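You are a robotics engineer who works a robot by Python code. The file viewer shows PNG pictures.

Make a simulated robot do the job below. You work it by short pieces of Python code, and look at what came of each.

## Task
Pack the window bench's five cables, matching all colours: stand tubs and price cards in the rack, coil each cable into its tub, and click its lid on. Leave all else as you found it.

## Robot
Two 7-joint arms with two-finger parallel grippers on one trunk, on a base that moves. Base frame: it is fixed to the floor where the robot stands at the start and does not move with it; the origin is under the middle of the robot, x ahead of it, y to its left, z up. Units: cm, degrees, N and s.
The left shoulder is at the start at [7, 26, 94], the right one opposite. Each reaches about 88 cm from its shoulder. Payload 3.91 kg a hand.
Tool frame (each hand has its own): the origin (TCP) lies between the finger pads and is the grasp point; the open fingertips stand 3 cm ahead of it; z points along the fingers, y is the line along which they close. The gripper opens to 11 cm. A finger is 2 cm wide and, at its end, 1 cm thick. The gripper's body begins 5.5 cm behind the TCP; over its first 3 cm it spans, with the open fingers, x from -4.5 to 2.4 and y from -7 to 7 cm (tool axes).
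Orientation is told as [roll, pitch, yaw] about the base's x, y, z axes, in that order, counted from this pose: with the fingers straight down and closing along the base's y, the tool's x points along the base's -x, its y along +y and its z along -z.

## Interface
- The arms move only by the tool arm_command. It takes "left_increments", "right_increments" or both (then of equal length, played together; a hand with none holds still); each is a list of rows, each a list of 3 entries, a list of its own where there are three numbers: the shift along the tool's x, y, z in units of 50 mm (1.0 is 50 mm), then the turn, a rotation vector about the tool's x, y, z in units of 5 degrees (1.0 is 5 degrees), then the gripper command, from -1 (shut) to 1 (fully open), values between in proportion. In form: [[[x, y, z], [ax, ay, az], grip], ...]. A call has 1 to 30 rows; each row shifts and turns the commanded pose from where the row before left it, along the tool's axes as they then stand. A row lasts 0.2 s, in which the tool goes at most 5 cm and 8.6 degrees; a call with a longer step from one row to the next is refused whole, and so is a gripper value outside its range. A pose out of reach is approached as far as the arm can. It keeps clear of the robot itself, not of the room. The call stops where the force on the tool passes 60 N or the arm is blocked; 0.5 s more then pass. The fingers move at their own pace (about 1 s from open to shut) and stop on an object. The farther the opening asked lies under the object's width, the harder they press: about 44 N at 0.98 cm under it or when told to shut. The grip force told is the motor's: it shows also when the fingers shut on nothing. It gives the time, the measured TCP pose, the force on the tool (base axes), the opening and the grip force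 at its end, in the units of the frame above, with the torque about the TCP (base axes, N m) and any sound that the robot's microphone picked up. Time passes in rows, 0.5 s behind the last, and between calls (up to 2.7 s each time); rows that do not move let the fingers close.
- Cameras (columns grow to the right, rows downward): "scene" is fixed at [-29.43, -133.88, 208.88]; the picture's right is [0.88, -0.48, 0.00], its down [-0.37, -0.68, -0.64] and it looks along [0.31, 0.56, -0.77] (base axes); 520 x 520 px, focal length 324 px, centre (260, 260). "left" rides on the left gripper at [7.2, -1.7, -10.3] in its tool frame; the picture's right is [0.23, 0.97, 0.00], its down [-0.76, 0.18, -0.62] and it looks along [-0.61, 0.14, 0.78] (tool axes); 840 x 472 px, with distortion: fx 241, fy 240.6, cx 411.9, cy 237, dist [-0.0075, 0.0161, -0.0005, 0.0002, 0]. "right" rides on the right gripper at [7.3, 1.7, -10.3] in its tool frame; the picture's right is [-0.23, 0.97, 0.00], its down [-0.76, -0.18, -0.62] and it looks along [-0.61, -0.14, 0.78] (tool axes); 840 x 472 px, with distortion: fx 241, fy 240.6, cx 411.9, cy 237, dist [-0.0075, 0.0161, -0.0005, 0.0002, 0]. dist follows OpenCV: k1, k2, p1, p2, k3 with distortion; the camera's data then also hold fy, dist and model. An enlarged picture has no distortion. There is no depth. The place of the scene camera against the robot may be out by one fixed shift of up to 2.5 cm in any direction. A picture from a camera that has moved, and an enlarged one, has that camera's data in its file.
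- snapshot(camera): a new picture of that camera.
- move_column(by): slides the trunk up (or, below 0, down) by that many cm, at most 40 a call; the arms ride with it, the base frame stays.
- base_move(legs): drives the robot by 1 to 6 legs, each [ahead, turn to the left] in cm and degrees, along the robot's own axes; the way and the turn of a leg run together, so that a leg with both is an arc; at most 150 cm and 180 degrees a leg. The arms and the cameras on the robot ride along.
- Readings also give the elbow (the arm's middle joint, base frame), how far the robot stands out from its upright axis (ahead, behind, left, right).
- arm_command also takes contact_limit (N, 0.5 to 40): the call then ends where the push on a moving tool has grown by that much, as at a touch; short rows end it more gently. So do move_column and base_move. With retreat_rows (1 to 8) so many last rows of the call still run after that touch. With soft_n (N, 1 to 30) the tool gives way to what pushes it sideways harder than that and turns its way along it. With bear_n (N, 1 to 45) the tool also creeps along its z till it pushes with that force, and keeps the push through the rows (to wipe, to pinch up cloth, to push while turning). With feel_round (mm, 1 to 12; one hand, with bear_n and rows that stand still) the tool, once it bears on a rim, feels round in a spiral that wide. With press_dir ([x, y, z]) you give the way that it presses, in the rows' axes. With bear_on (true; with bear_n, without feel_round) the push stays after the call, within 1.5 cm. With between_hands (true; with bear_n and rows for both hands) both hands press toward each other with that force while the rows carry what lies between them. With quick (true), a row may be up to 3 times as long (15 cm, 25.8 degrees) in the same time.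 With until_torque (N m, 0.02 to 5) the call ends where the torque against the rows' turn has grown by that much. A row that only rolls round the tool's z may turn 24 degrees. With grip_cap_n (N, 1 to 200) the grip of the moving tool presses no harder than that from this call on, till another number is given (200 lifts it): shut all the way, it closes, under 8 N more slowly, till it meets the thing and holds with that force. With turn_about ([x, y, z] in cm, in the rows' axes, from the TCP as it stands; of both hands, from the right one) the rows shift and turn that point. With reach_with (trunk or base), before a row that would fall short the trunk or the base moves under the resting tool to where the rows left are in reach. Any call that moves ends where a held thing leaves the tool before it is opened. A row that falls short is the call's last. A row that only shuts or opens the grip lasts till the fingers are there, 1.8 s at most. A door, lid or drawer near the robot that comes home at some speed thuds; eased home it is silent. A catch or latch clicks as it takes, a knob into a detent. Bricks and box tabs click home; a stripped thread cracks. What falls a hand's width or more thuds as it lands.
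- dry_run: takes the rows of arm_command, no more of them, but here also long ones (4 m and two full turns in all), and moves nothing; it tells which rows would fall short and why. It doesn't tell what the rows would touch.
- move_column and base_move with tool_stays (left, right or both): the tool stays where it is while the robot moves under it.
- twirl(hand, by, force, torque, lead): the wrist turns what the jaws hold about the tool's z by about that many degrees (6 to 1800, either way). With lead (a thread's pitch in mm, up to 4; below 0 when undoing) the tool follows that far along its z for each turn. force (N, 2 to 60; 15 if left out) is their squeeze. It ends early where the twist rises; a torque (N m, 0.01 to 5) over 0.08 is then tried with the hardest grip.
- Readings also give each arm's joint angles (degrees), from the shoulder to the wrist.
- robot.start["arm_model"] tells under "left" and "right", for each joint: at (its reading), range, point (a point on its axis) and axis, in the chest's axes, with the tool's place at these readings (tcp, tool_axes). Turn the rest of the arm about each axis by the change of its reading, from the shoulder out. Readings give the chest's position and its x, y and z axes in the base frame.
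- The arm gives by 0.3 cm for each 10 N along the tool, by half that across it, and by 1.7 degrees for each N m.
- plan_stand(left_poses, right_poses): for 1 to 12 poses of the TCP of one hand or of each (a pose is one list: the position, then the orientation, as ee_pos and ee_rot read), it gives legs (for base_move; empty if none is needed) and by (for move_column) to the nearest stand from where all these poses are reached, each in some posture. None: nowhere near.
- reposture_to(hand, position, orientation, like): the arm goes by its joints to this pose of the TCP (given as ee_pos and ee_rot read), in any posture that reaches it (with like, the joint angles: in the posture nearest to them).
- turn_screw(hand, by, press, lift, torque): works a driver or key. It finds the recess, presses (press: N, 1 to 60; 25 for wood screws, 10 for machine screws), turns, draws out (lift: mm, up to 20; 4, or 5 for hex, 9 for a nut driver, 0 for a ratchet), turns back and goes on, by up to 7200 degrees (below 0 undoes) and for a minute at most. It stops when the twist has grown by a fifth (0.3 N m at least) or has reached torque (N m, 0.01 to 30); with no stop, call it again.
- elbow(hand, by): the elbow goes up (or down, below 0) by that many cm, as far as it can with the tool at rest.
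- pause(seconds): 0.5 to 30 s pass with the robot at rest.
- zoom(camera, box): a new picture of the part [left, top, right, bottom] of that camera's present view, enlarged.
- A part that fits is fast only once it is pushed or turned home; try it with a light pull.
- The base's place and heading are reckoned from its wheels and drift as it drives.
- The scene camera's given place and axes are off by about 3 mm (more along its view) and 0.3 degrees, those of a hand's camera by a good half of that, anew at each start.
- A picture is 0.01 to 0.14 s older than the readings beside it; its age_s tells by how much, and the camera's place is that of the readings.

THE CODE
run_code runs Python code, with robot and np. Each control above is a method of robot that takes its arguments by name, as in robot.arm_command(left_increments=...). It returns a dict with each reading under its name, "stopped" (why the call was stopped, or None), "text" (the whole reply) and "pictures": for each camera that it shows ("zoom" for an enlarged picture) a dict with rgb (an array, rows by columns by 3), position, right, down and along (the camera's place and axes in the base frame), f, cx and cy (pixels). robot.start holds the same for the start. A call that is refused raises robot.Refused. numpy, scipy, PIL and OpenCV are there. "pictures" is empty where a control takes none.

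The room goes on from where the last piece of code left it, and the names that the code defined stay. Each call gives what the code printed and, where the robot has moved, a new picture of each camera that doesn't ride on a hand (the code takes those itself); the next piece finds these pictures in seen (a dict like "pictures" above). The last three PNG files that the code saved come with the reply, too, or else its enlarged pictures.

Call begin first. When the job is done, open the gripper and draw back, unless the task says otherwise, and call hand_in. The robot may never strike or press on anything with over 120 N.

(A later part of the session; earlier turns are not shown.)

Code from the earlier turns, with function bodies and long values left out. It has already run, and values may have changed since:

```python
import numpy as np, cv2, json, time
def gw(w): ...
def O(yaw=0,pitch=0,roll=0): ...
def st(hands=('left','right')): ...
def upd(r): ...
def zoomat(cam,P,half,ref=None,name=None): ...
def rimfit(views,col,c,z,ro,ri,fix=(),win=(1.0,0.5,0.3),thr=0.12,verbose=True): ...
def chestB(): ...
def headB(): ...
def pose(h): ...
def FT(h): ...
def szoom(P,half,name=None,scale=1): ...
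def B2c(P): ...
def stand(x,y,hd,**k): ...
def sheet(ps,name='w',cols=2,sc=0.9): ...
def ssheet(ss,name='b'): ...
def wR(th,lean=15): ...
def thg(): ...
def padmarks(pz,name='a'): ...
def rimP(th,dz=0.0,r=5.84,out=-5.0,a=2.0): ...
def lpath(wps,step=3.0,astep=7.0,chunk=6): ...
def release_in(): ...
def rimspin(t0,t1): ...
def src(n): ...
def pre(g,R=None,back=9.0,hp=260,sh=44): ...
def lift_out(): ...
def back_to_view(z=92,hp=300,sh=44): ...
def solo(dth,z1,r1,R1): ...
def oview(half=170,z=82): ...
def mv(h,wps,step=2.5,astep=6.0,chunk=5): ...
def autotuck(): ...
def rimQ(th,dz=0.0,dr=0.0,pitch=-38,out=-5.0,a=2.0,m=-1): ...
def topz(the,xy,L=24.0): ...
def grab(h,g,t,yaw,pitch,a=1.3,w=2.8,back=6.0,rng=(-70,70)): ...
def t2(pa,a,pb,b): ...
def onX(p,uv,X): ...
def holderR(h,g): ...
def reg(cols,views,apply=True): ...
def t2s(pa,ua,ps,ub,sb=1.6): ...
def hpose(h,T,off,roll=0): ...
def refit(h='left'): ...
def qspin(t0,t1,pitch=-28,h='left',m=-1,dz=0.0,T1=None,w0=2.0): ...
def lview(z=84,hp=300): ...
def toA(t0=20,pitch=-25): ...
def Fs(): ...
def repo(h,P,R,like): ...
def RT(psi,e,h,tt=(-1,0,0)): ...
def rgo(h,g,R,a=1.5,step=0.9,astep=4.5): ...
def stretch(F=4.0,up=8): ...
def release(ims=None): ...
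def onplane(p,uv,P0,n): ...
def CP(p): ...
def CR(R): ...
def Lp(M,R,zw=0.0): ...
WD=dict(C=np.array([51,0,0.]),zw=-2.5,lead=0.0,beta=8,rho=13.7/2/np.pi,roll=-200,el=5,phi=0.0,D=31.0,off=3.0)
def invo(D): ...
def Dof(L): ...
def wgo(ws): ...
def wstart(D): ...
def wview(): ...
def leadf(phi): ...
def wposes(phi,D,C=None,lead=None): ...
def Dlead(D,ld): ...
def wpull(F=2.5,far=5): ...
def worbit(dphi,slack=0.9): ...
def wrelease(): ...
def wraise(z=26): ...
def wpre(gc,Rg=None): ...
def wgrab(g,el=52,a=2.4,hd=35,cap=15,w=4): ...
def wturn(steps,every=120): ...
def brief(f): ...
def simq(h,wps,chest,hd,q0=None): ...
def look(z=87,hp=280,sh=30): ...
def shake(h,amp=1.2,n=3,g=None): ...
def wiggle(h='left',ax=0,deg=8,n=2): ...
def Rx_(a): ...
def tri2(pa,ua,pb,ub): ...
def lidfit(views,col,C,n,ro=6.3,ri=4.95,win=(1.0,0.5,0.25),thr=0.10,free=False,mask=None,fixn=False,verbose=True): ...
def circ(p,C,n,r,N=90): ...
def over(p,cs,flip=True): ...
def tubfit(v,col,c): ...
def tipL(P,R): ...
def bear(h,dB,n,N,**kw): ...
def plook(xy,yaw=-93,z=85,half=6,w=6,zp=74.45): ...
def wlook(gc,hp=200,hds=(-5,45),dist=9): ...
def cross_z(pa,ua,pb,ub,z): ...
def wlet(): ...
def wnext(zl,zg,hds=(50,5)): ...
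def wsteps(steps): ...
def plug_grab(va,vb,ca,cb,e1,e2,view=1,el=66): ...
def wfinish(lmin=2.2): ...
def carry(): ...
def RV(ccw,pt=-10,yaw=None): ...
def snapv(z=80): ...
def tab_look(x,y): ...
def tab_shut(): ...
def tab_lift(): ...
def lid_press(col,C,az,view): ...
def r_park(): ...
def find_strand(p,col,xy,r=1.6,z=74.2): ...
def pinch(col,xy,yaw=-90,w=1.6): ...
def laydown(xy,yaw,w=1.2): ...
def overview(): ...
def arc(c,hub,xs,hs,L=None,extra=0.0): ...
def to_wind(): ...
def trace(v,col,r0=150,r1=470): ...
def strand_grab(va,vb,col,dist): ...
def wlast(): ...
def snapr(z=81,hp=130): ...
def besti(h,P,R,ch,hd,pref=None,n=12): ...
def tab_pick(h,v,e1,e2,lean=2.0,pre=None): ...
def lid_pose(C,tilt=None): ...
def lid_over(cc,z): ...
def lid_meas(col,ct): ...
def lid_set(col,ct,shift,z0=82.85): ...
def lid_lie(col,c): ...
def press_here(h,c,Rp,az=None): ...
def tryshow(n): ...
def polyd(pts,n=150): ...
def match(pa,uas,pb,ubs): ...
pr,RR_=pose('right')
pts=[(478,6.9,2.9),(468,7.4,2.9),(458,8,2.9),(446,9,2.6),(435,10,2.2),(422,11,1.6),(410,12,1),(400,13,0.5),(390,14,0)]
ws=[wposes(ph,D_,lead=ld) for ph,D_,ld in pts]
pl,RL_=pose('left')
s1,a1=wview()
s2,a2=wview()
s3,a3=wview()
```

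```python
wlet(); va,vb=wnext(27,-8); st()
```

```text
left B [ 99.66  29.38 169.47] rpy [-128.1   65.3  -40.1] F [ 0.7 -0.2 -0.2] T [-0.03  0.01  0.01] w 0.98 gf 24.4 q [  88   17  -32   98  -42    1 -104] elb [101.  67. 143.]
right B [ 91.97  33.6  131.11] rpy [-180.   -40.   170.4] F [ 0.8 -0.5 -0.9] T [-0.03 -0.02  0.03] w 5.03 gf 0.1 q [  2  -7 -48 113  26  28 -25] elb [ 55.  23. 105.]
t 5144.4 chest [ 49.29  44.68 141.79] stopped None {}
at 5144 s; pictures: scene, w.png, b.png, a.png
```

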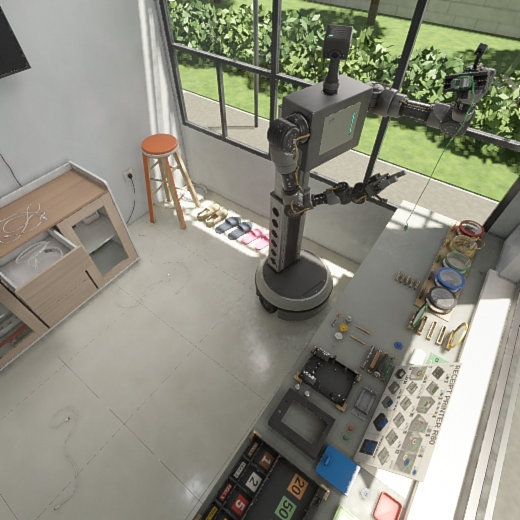

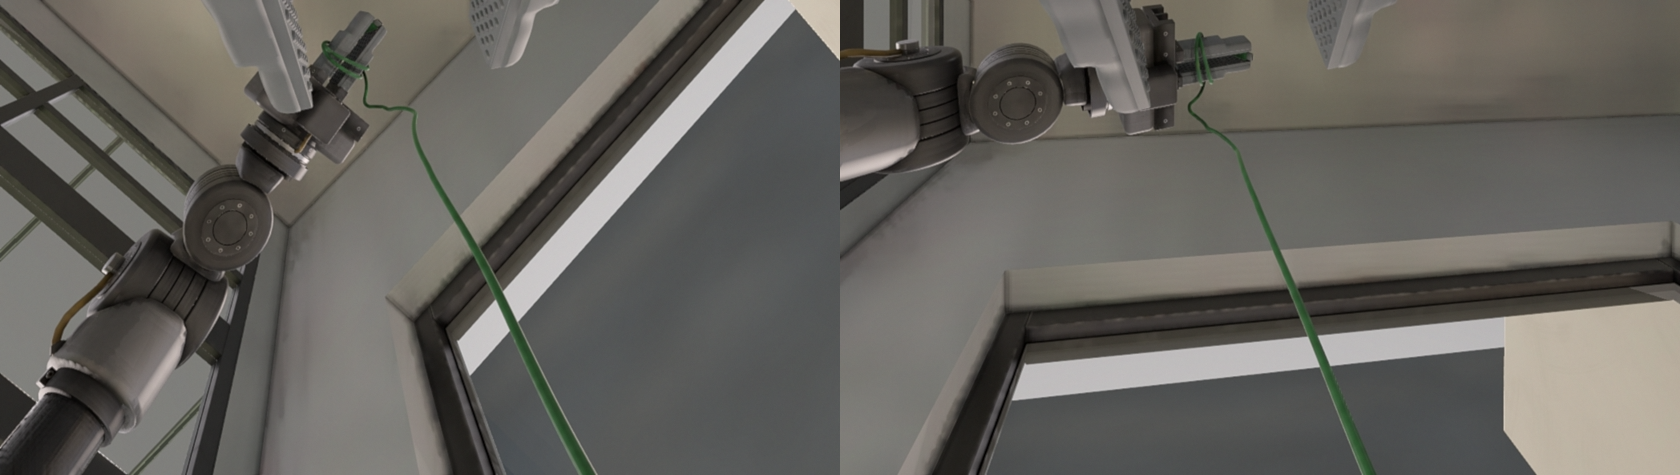

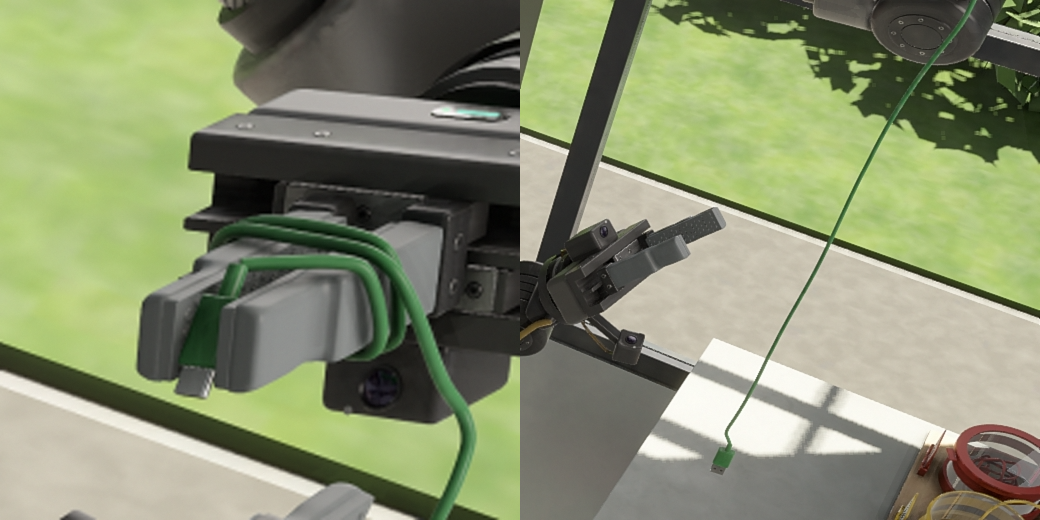

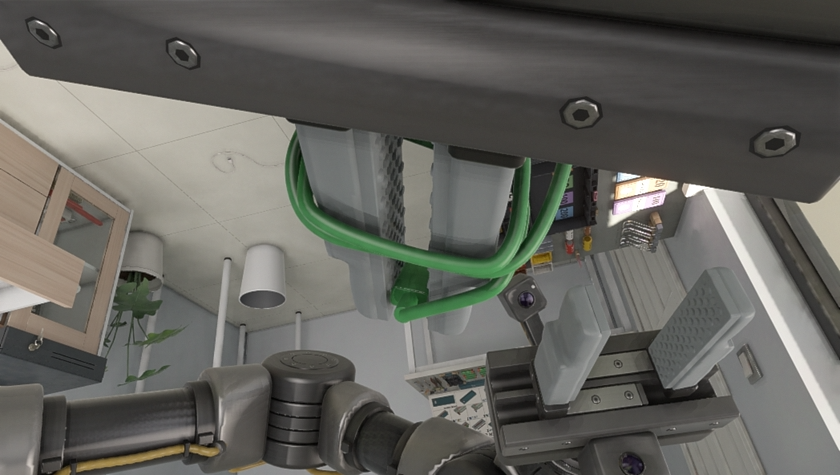

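```python
WD.update(phi=720,lead=-1.8,over=8.4)
ok=strand_grab(va,vb,'green',33); print(ok)
assert ok
wstart(31); wpull()
wturn([60]*6)
```

```text
[array([104. ,  30.2, 137.9]), array([103.99,  30.2 , 136.9 ]), array([103.98,  30.21, 135.9 ]), array([103.94,  30.22, 134.9 ])]
right B [102.9   30.13 134.3 ] rpy [-180.   -35.  -174.6] F [-0.5 -0.1  0.4] T [-0.   -0.01  0.  ] w 0.26 gf 21.8 q [ 19  -5 -37  99  18  27  -1] elb [ 66.  19. 107.]
t 5150.5 chest [ 49.29  44.67 141.79] stopped None {}
dist 33.3
True
phi  720  D 31.00 -> 34.88  len 31.33  F 1.8  0.26 0.98
phi  780  D 31.56 -> 31.82  len 28.28  F 2.4  0.29 0.98
phi  840  D 28.49 -> 28.79  len 25.26  F 2.7  0.28 0.98
phi  900  D 25.46 -> 25.81  len 22.29  F 1.9  0.28 0.98
phi  960  D 22.48 -> 23.51  len 20.00  F 1.7  0.28 0.98
phi 1020  D 20.17 -> 21.67  len 18.17  F 0.7  0.28 0.98
phi 1080  D 18.33 -> 19.28  len 15.80  F 2.0  0.27 0.98
at 5187 s; pictures: scene, b.png, w.png, c.png
```

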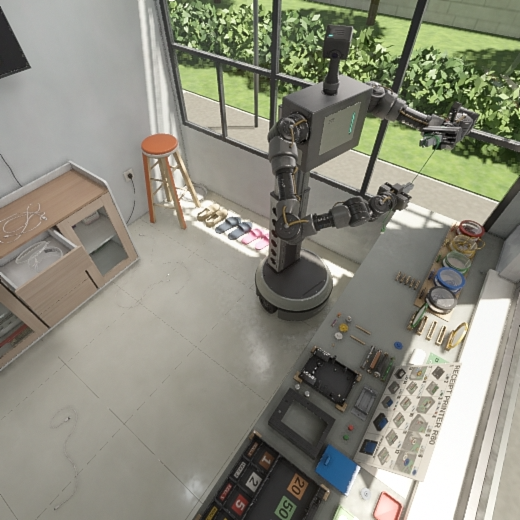

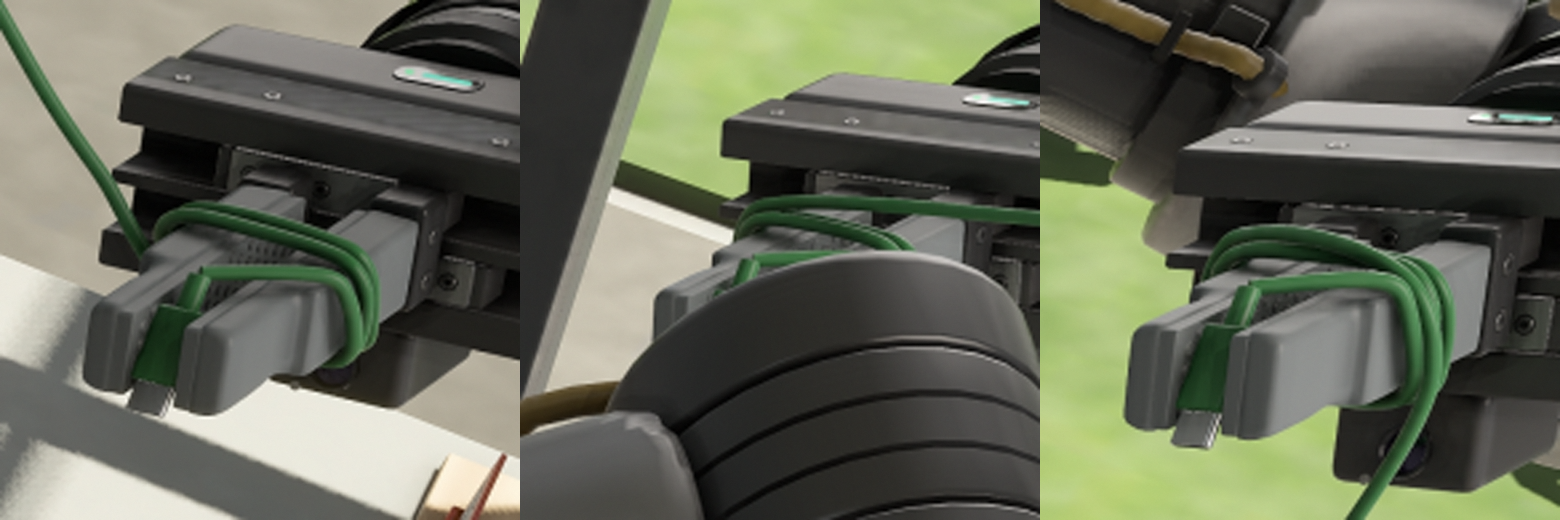

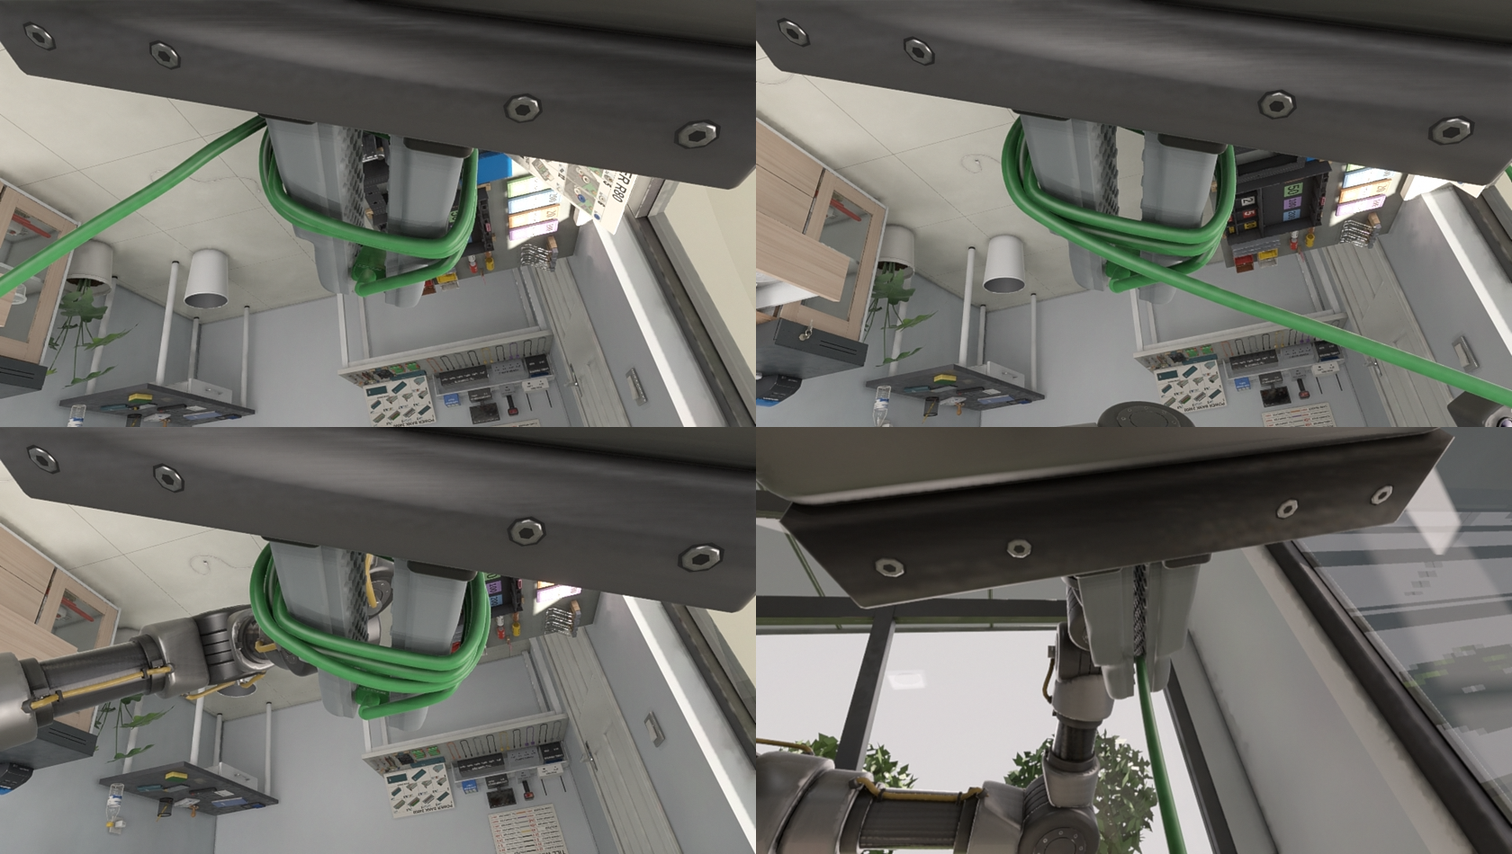

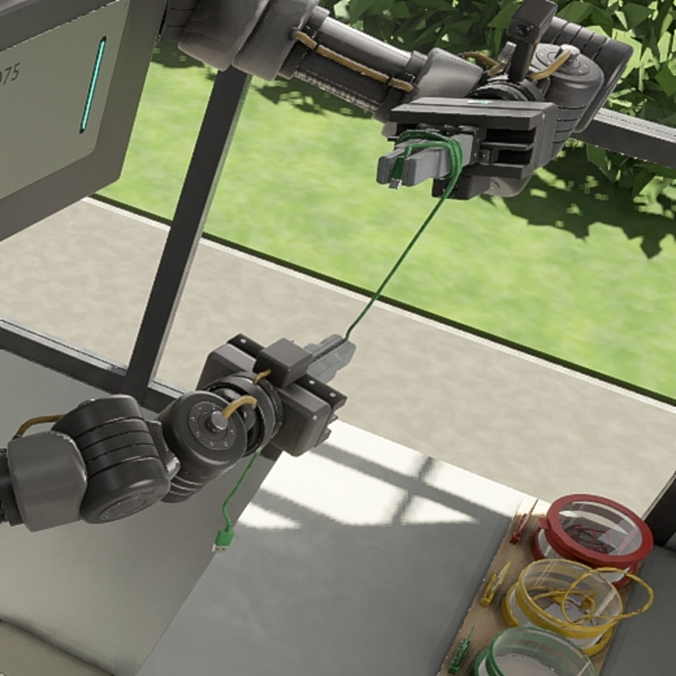

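```python
WD.update(lead=-2.2,over=7.9)
wsteps([45,45,25,25])
s1,a1=wview()
WD.update(lead=-1,over=6.7)
wsteps([45,45])
s2,a2=wview()
if invo(WD['D'])>4.6: wsteps([45])
wfinish(2.6)
s3,a3=wview()
ssheet([s1,s2,s3]); sheet([a1,a2,a3,zoomat('right',pose('right')[0],260)]); print(WD)
```

```text
phi 1125  D 16.55 -> 16.86  len 13.39  F 1.5  0.28 0.98
phi 1170  D 14.11 -> 14.05  len 10.61  F 2.2  0.28 0.98
phi 1195  D 12.11 -> 13.04  len 9.62  F 1.3  0.29 0.98
phi 1220  D 11.09 -> 12.57  len 9.16  F 2.0  0.29 0.98
phi 1265  D 9.80 -> 10.78  len 7.40  F 1.0  0.29 0.98
phi 1310  D 7.98 -> 9.25  len 5.91  F 1.3  0.29 0.98
phi 1355  D 6.40 -> 6.47  len 3.26  F 0.7  0.29 0.98
phi 1371  D 4.75 -> 6.31  len 3.11  F 0.7  0.29 0.98
phi 1384  D 4.75 -> 5.81  len 2.65  F 2.3  0.29 0.98
{'C': array([51.,  0.,  0.]), 'zw': -2.2, 'lead': -1, 'beta': 4, 'rho': 2.3077466748324826, 'roll': -200, 'el': 5, 'phi': np.float64(1384.1327047592522), 'D': np.float64(5.812844930295132), 'off': 3.0, 'over': 6.7}
at 5216 s; pictures: scene, b.png, w.png
```

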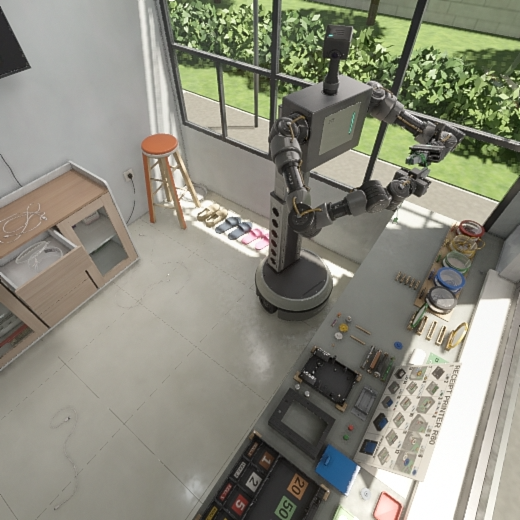

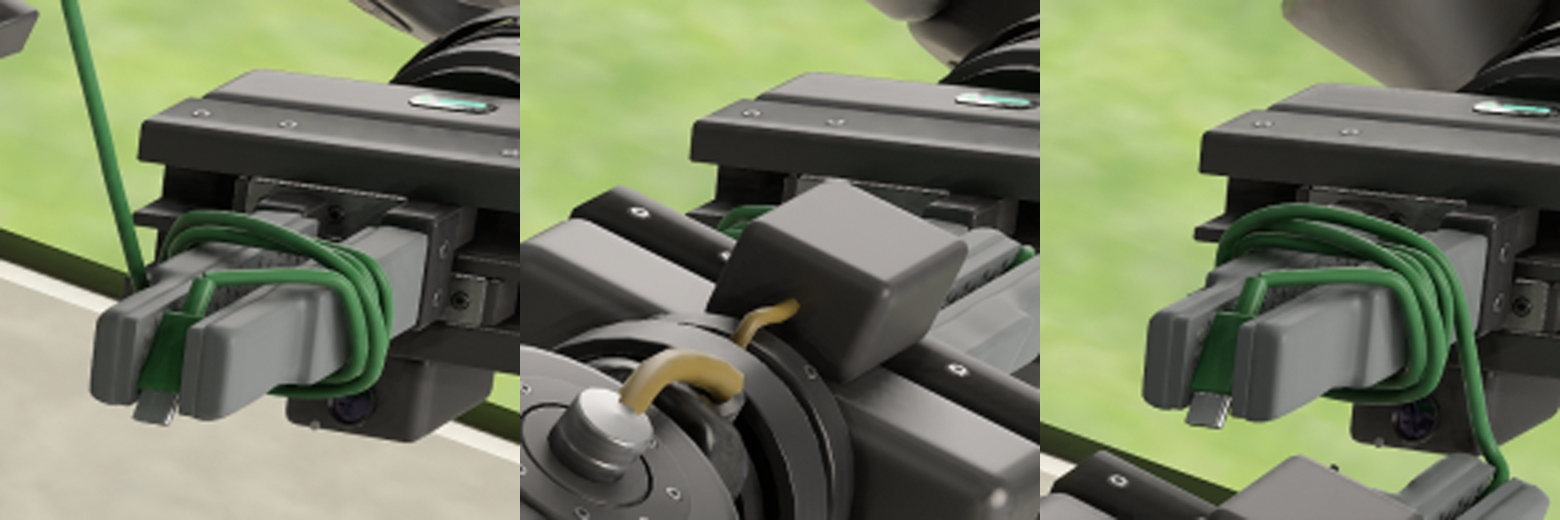

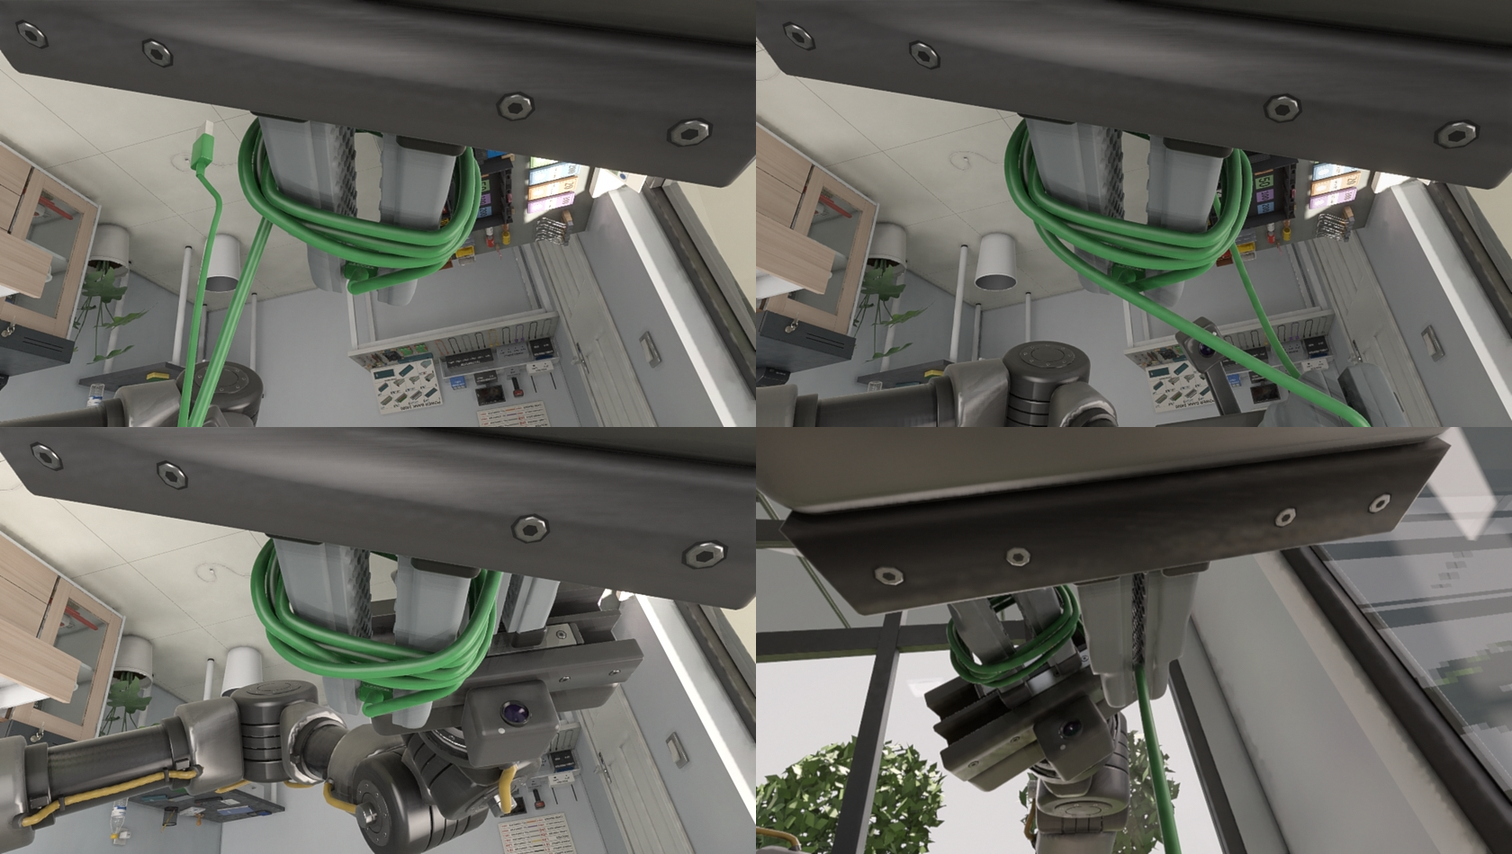

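```python
wlet(); va,vb=wnext(22,-8); st()
```

```text
left B [ 99.54  29.27 164.37] rpy [-128.1   65.3  -40.1] F [ 0.8 -0.2 -0.2] T [ 0.    0.01 -0.02] w 0.98 gf 24.3 q [  83   22  -40  105  -33    1 -105] elb [101.  70. 140.]
right B [ 92.15  33.54 131.14] rpy [-180.   -40.   170.3] F [ 0.2  0.2 -0.4] T [-0.01  0.   -0.01] w 5.04 gf 0.0 q [  3  -6 -50 112  29  27 -24] elb [ 56.  22. 105.]
t 5234.3 chest [ 49.42  44.57 141.82] stopped None {}
at 5234 s; pictures: scene, w.png, b.png, a.png
```

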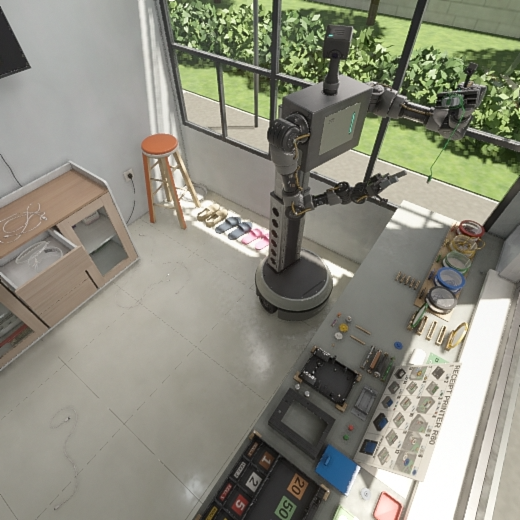

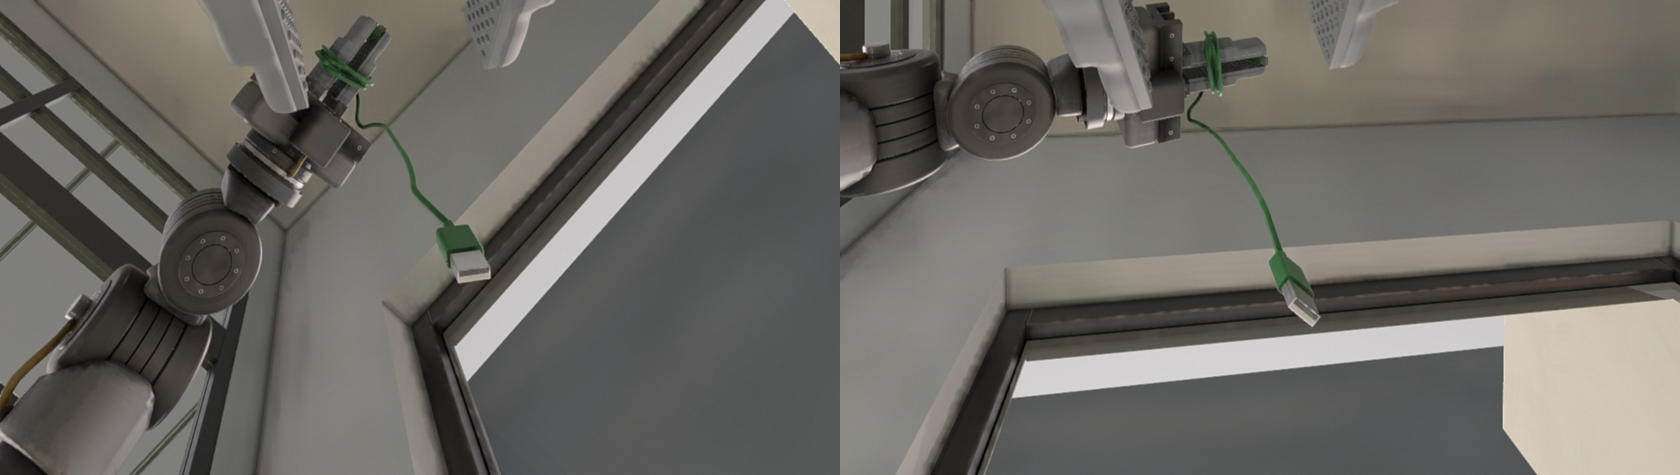

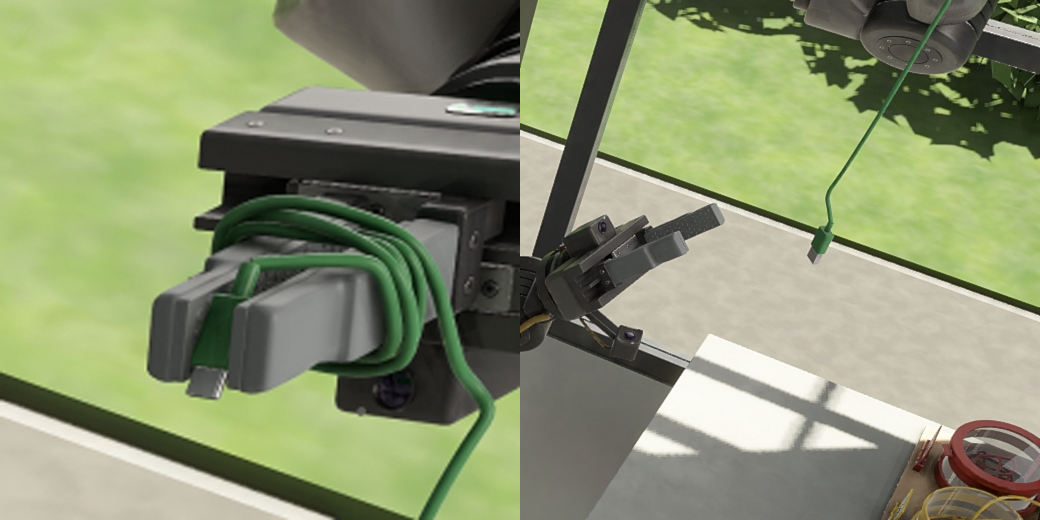

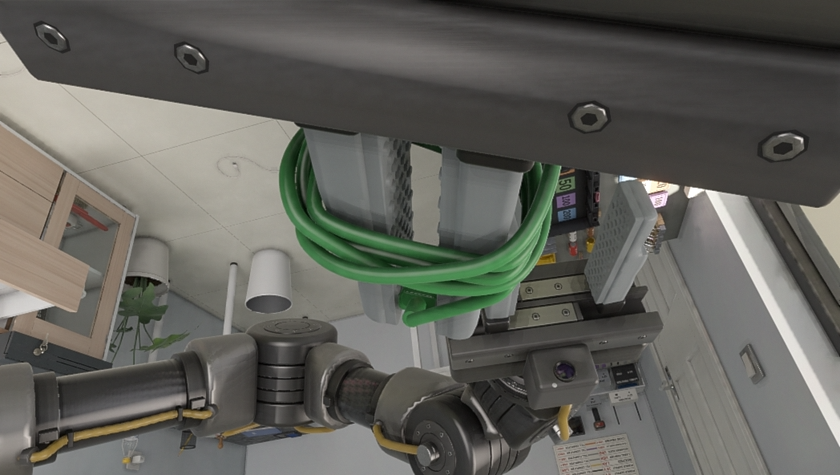

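```python
g=plug_grab(va,vb,(457,240),(450,272),(450,303),(478,322))
sheet([zoomat('right',g,150)],cols=1,sc=1); ssheet([szoom(g,25)])
```

```text
[103.43  30.25 138.11] 0.05 width dir -38 hd 52.23226973015104
right B [103.04  29.91 136.92] rpy [ 179.9  -24.1 -142.3] F [-1.2 -0.3 -0.2] T [ 0.    0.   -0.05] w 1.44 gf 23.2 q [ 28   0 -37  91  11  42  31] elb [ 70.  13. 110.]
t 5242.0 chest [ 49.42  44.55 141.82] stopped None {}
dist 26.0
at 5242 s; pictures: scene, w.png, b.png
```

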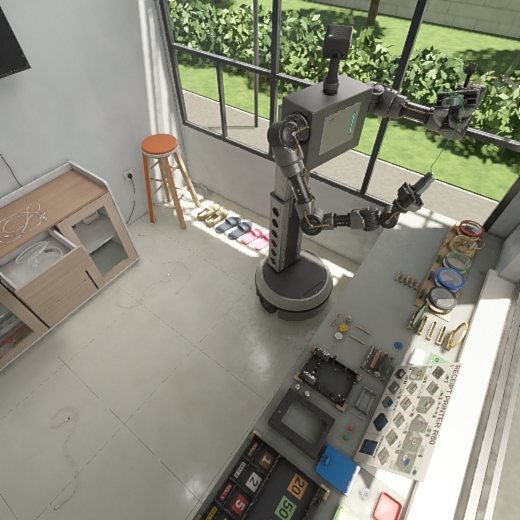

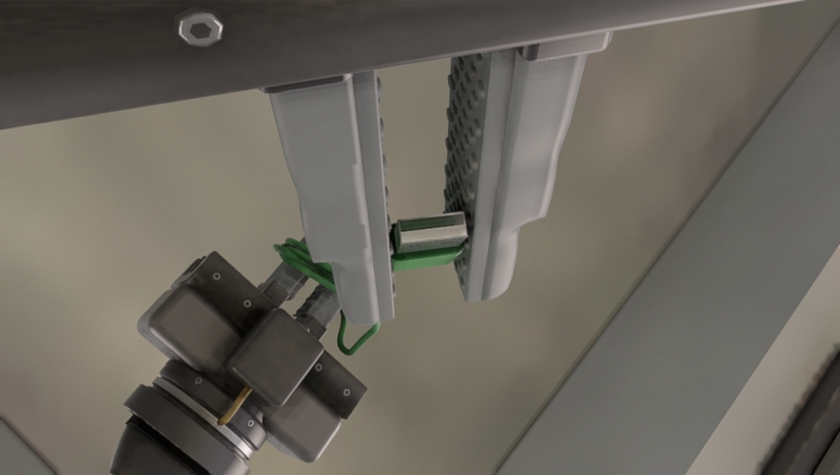

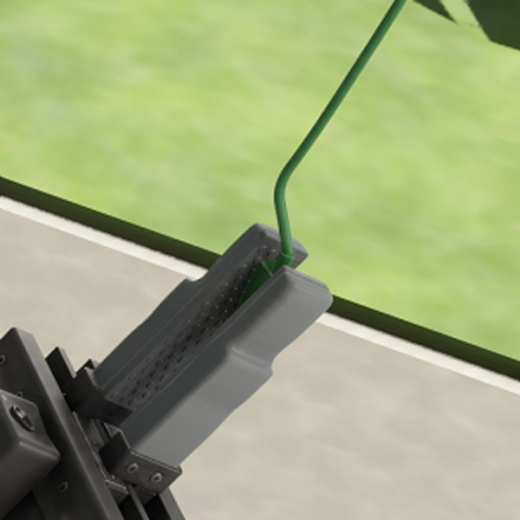

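```python
WD.update(phi=1440,lead=-1.4,over=6.6,zw=-2.0)
pl,RL_=pose('left'); p_,R_=pose('right')
Dn=np.linalg.norm(p_+3*R_[:,2]-pl-WD['zw']*RL_[:,2]); print(Dn)
wstart(Dn-1.0); assert wpull()
wsteps([60,60,60]); s1,a1=wview()
wsteps([45,45,45,45]); s2,a2=wview()
ssheet([s1,s2]); sheet([a1,a2]); print(WD)
```

```text
24.584006497119848
phi 1440  D 23.58 -> 26.39  len 22.87  F 1.4  1.44 0.98
phi 1500  D 23.06 -> 23.68  len 20.17  F 2.2  1.44 0.98
phi 1560  D 20.34 -> 20.67  len 17.18  F 2.1  1.44 0.98
phi 1620  D 17.33 -> 18.30  len 14.82  F 2.2  1.44 0.97
phi 1665  D 15.56 -> 16.64  len 13.17  F 1.5  1.43 0.97
phi 1710  D 13.89 -> 15.61  len 12.16  F 1.6  1.43 0.97
phi 1755  D 12.86 -> 14.03  len 10.59  F 1.1  1.43 0.97
phi 1800  D 11.27 -> 12.23  len 8.82  F 1.2  1.43 0.97
{'C': array([51.,  0.,  0.]), 'zw': -2.0, 'lead': -1.4, 'beta': 4, 'rho': 2.3077466748324826, 'roll': -200, 'el': 5, 'phi': 1800, 'D': np.float64(12.230461086364377), 'off': 3.0, 'over': 6.6}
at 5272 s; pictures: scene, b.png, w.png
```

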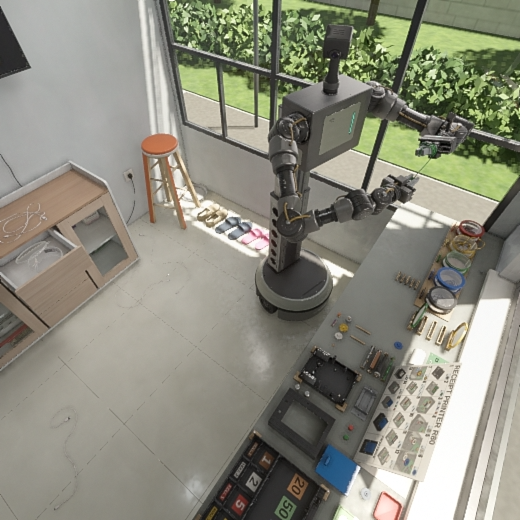

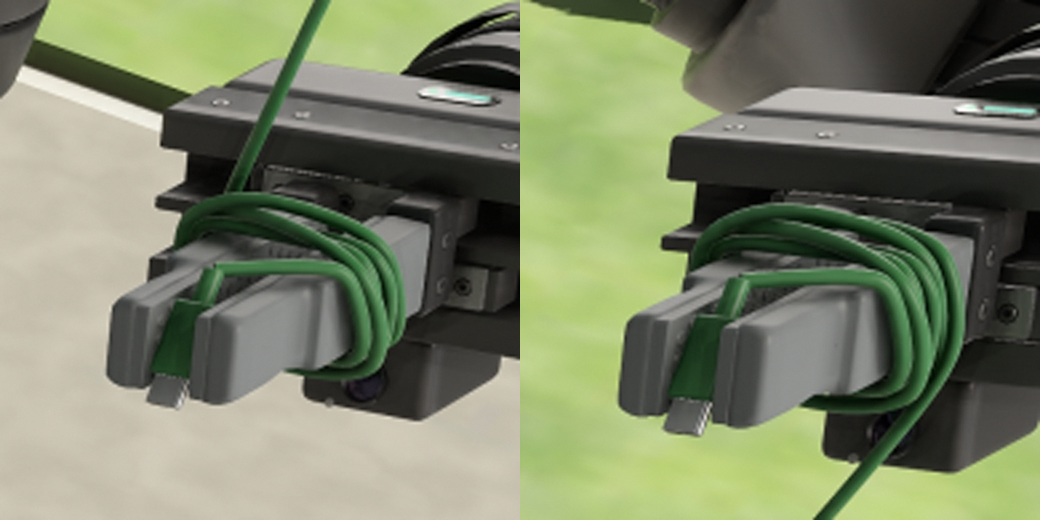

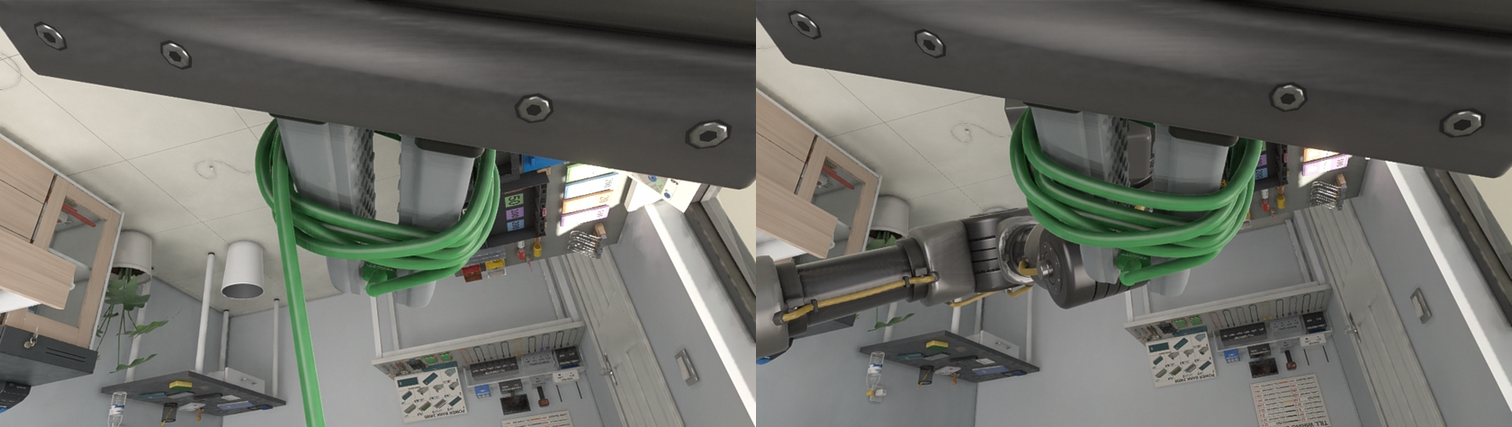

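```python
WD.update(lead=-0.5,over=3.5)
wsteps([40,35])
ok=wfinish(2.4)
s,a=wview(); print(WD['phi']%360)
wlet(); upd(robot.pause(seconds=1))
s2,a2=wview()
ssheet([s,s2]); sheet([a,a2,zoomat('right',pose('left')[0],200)])
```

```text
phi 1840  D 9.66 -> 10.28  len 6.92  F 2.2  1.43 0.97
phi 1875  D 7.89 -> 8.76  len 5.44  F 1.5  1.43 0.97
phi 1935  D 5.24 -> 5.53  len 2.39  F 4.1  1.43 0.97
135
   >> heard: thud
at 5286 s; pictures: scene, b.png, w.png
```

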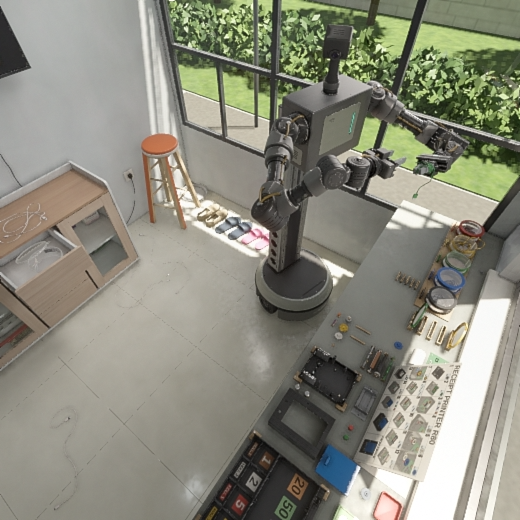

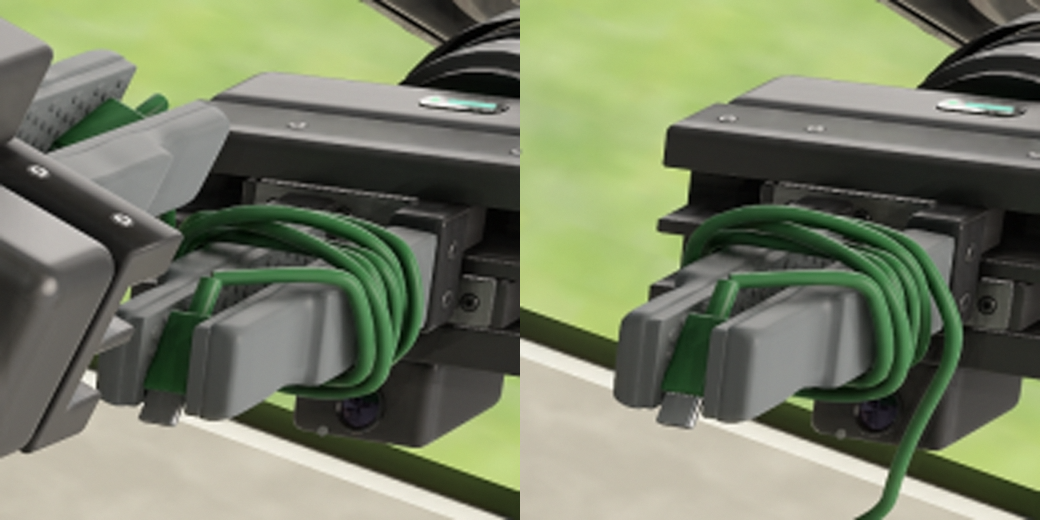

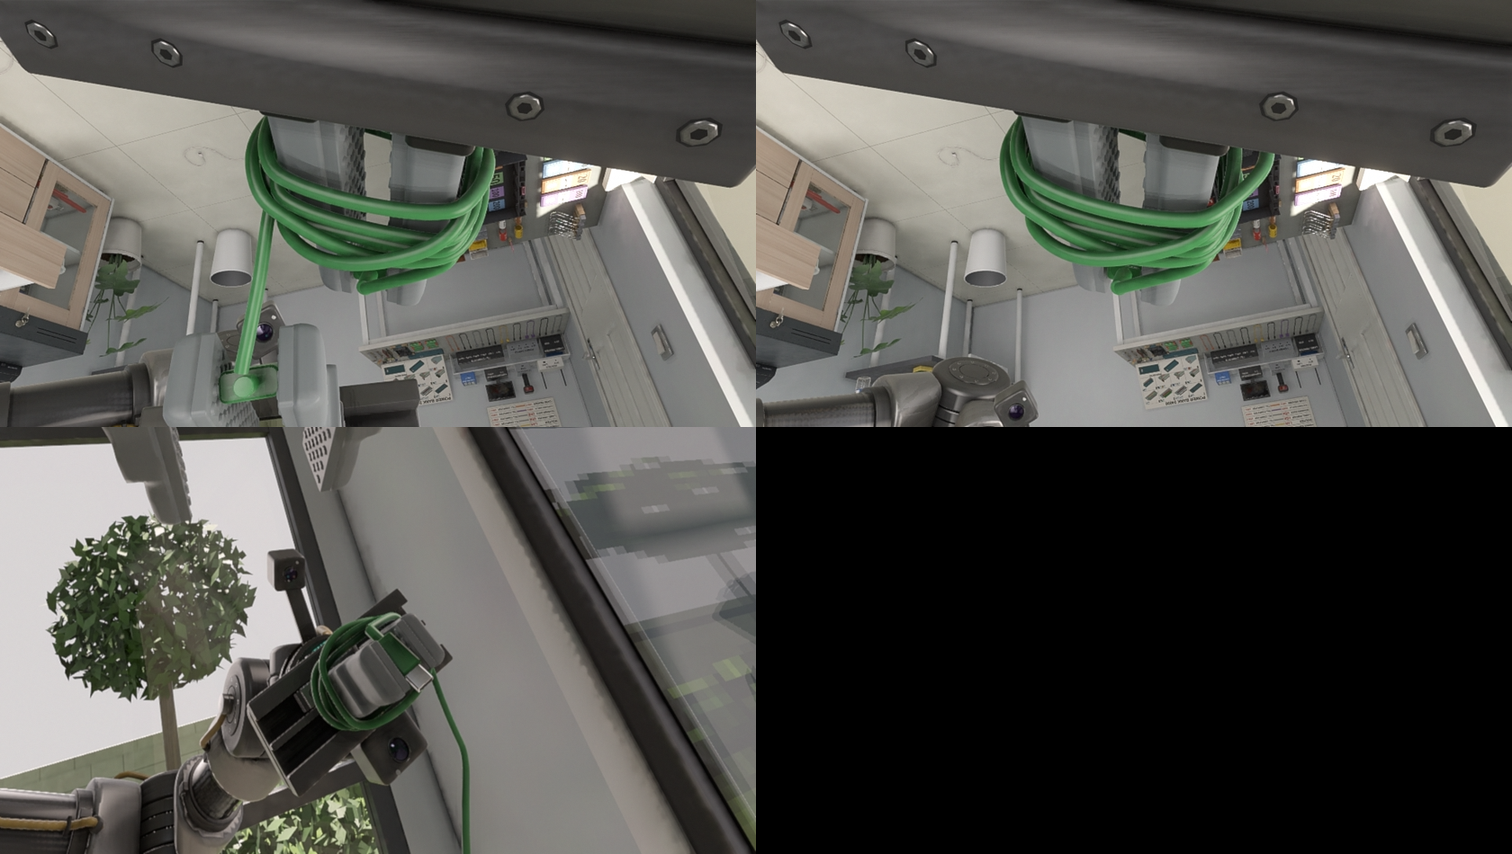

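```python
carry()
pl,RL_=pose('left')
a=zoomat('right',pl-[0,0,6],170); s=szoom(pl-[0,0,6],35)
sheet([a],cols=1,sc=1); ssheet([s]); st()
```

```text
elbow chest [ 20.08  36.99 -33.95]
left B [ 99.61  31.32 107.95] rpy [177.7  85.  -59.1] F [ 0.5 -0.5 -0.8] T [ 0.01 -0.    0.02] w 0.98 gf 24.3 q [  18   21  -54  112   11  -16 -156] elb [ 79.  75. 100.]
right B [ 90.67  12.94 106.28] rpy [  0.6 -52.2  24.9] F [-0.5  0.3 -0.7] T [ 0.01 -0.05 -0.02] w 8.01 gf 0.1 q [ 40  56 -50 133 -47 -37  90] elb [ 59. -16. 117.]
t 5296.4 chest [ 49.34  44.62 134.12] stopped None {}
at 5297 s; pictures: scene, w.png, b.png
```

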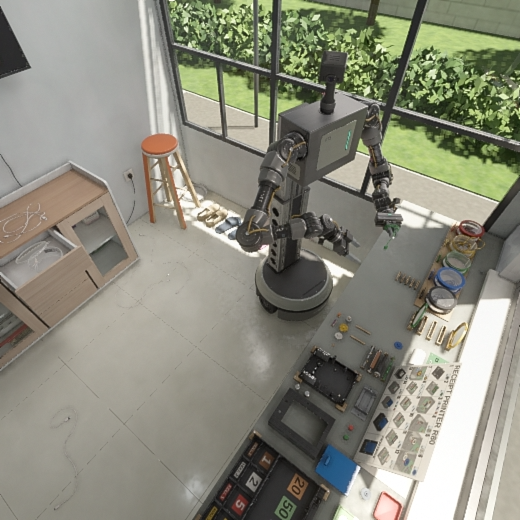

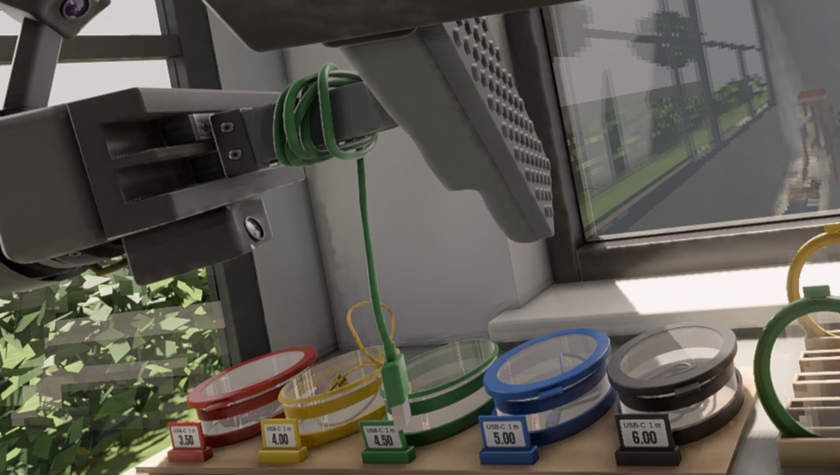

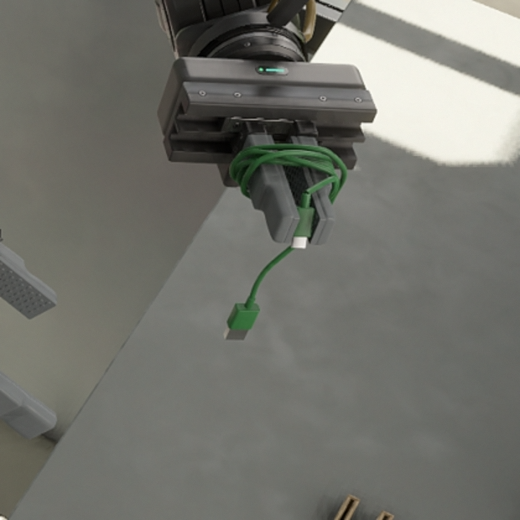

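```python
stand(76,46.3,16)
ch=chestB()[0]; hd=headB(); cg=np.array([132.4,62.72]); print(B2c(np.r_[cg,80]))
YW=hd-25
uy=np.array([np.cos(np.radians(YW)),np.sin(np.radians(YW)),0])
simq('left',[(np.r_[cg,100],RV(-180,-90)),(np.r_[cg,92],RV(-180,-75)),(np.r_[cg,87],RV(-180,-50)),(np.r_[cg,84.5],RV(-180,-18)),(np.r_[cg,83],RV(-180,-12))],ch,hd)
simq('right',[([121,45,99],O(55,-48))],ch,hd); st()
```

```text
[[0.0, 18.243626011875147], [26.64683750901938, 0.0], [0.0, 12.311436552954948]]
base B [76.33 46.41] heading 14.8 stopped None stands out [55.3, 28.4, 44.8, 63.5]
[ 58.03   1.74 -54.09]
[132.  63. 100.] [  14.   10.  -47.   96.   20.  -14. -167.] m 5.0 e 0.0 0.0 elb [86. 80. 98.]
[132.  63.  92.] [  13.    8.  -45.   90.   14.  -22. -166.] m 6.0 e 0.0 0.0 elb [86. 79. 98.]
[132.  63.  87.] [  17.    5.  -40.   86.    1.  -49. -161.] m 11.0 e 0.0 0.0 elb [89. 78. 99.]
[132.  63.  84.] [  27.   -7.  -25.   70.  -25.  -78. -154.] m 0.0 e 0.0 0.0 elb [ 97.  72. 102.]
[132.  63.  83.] [  33.   -7.  -26.   59.  -39.  -77. -139.] m 0.0 e 0.0 0.0 elb [101.  73. 104.]
[121  45  99] [ 33.  44. -62. 133. -39. -55.  82.] m 11.0 e 0.0 0.0 elb [113.   4. 111.]
left B [127.07  59.55 107.98] rpy [177.4  85.1 -29.9] F [-0.5 -1.6 -0.3] T [ 0.05 -0.01 -0.03] w 0.98 gf 24.2 q [  18   21  -53  112   11  -16 -156] elb [ 87.  87. 100.]
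right B [128.31  39.1  106.23] rpy [  0.6 -52.   54.2] F [-1.7  0.6  0.6] T [-0.   -0.01  0.  ] w 8.01 gf 0.1 q [ 39  56 -50 132 -46 -37  90] elb [115.  -3. 117.]
t 5301.7 chest [ 76.76  46.15 134.09] stopped None {}
at 5302 s; pictures: scene
```

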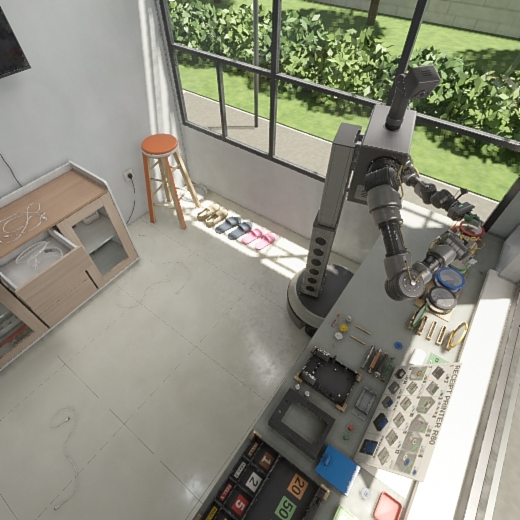

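```python
mv('right',[([121,45,98],O(55,-52),gw(8))],2.5,6,8)
YW=hd-30; uy=np.array([np.cos(np.radians(YW)),np.sin(np.radians(YW)),0])
mv('left',[(np.r_[cg,102],RV(-180,-92))],1.2,3,8)
upd(robot.pause(seconds=2))
z=zoomat('right',np.r_[cg,84],170)
res=rimfit([z],'green',cg,80.0,6.02,5.74,fix=('z','ro','ri'))
cc=np.array([res['x'],res['y']]); c3=np.r_[cc,0]
s=szoom(np.r_[cg,88],28)
sheet([z,zoomat('right',np.r_[cg,94],220)],sc=1); ssheet([s]); st()
```

```text
green {'x': 131.52, 'y': 63.11, 'z': 80.0, 'ro': 6.02, 'ri': 5.74} n [77] med 0.03
left B [132.51  62.82 101.9 ] rpy [-178.9   88.1  -13.9] F [0.  0.2 0.3] T [-0.01  0.    0.  ] w 0.98 gf 24.1 q [  12    9  -39   98    8  -12 -168] elb [86. 79. 98.]
right B [121.05  44.98  97.95] rpy [ -0.1 -51.9  55. ] F [ 0.1  0.  -0.2] T [-0.01  0.   -0.02] w 8.01 gf 0.1 q [ 20  42 -51 131 -28 -53  62] elb [108.   2. 107.]
t 5309.1 chest [ 76.67  46.2  134.16] stopped None {}
at 5309 s; pictures: scene, w.png, b.png
```

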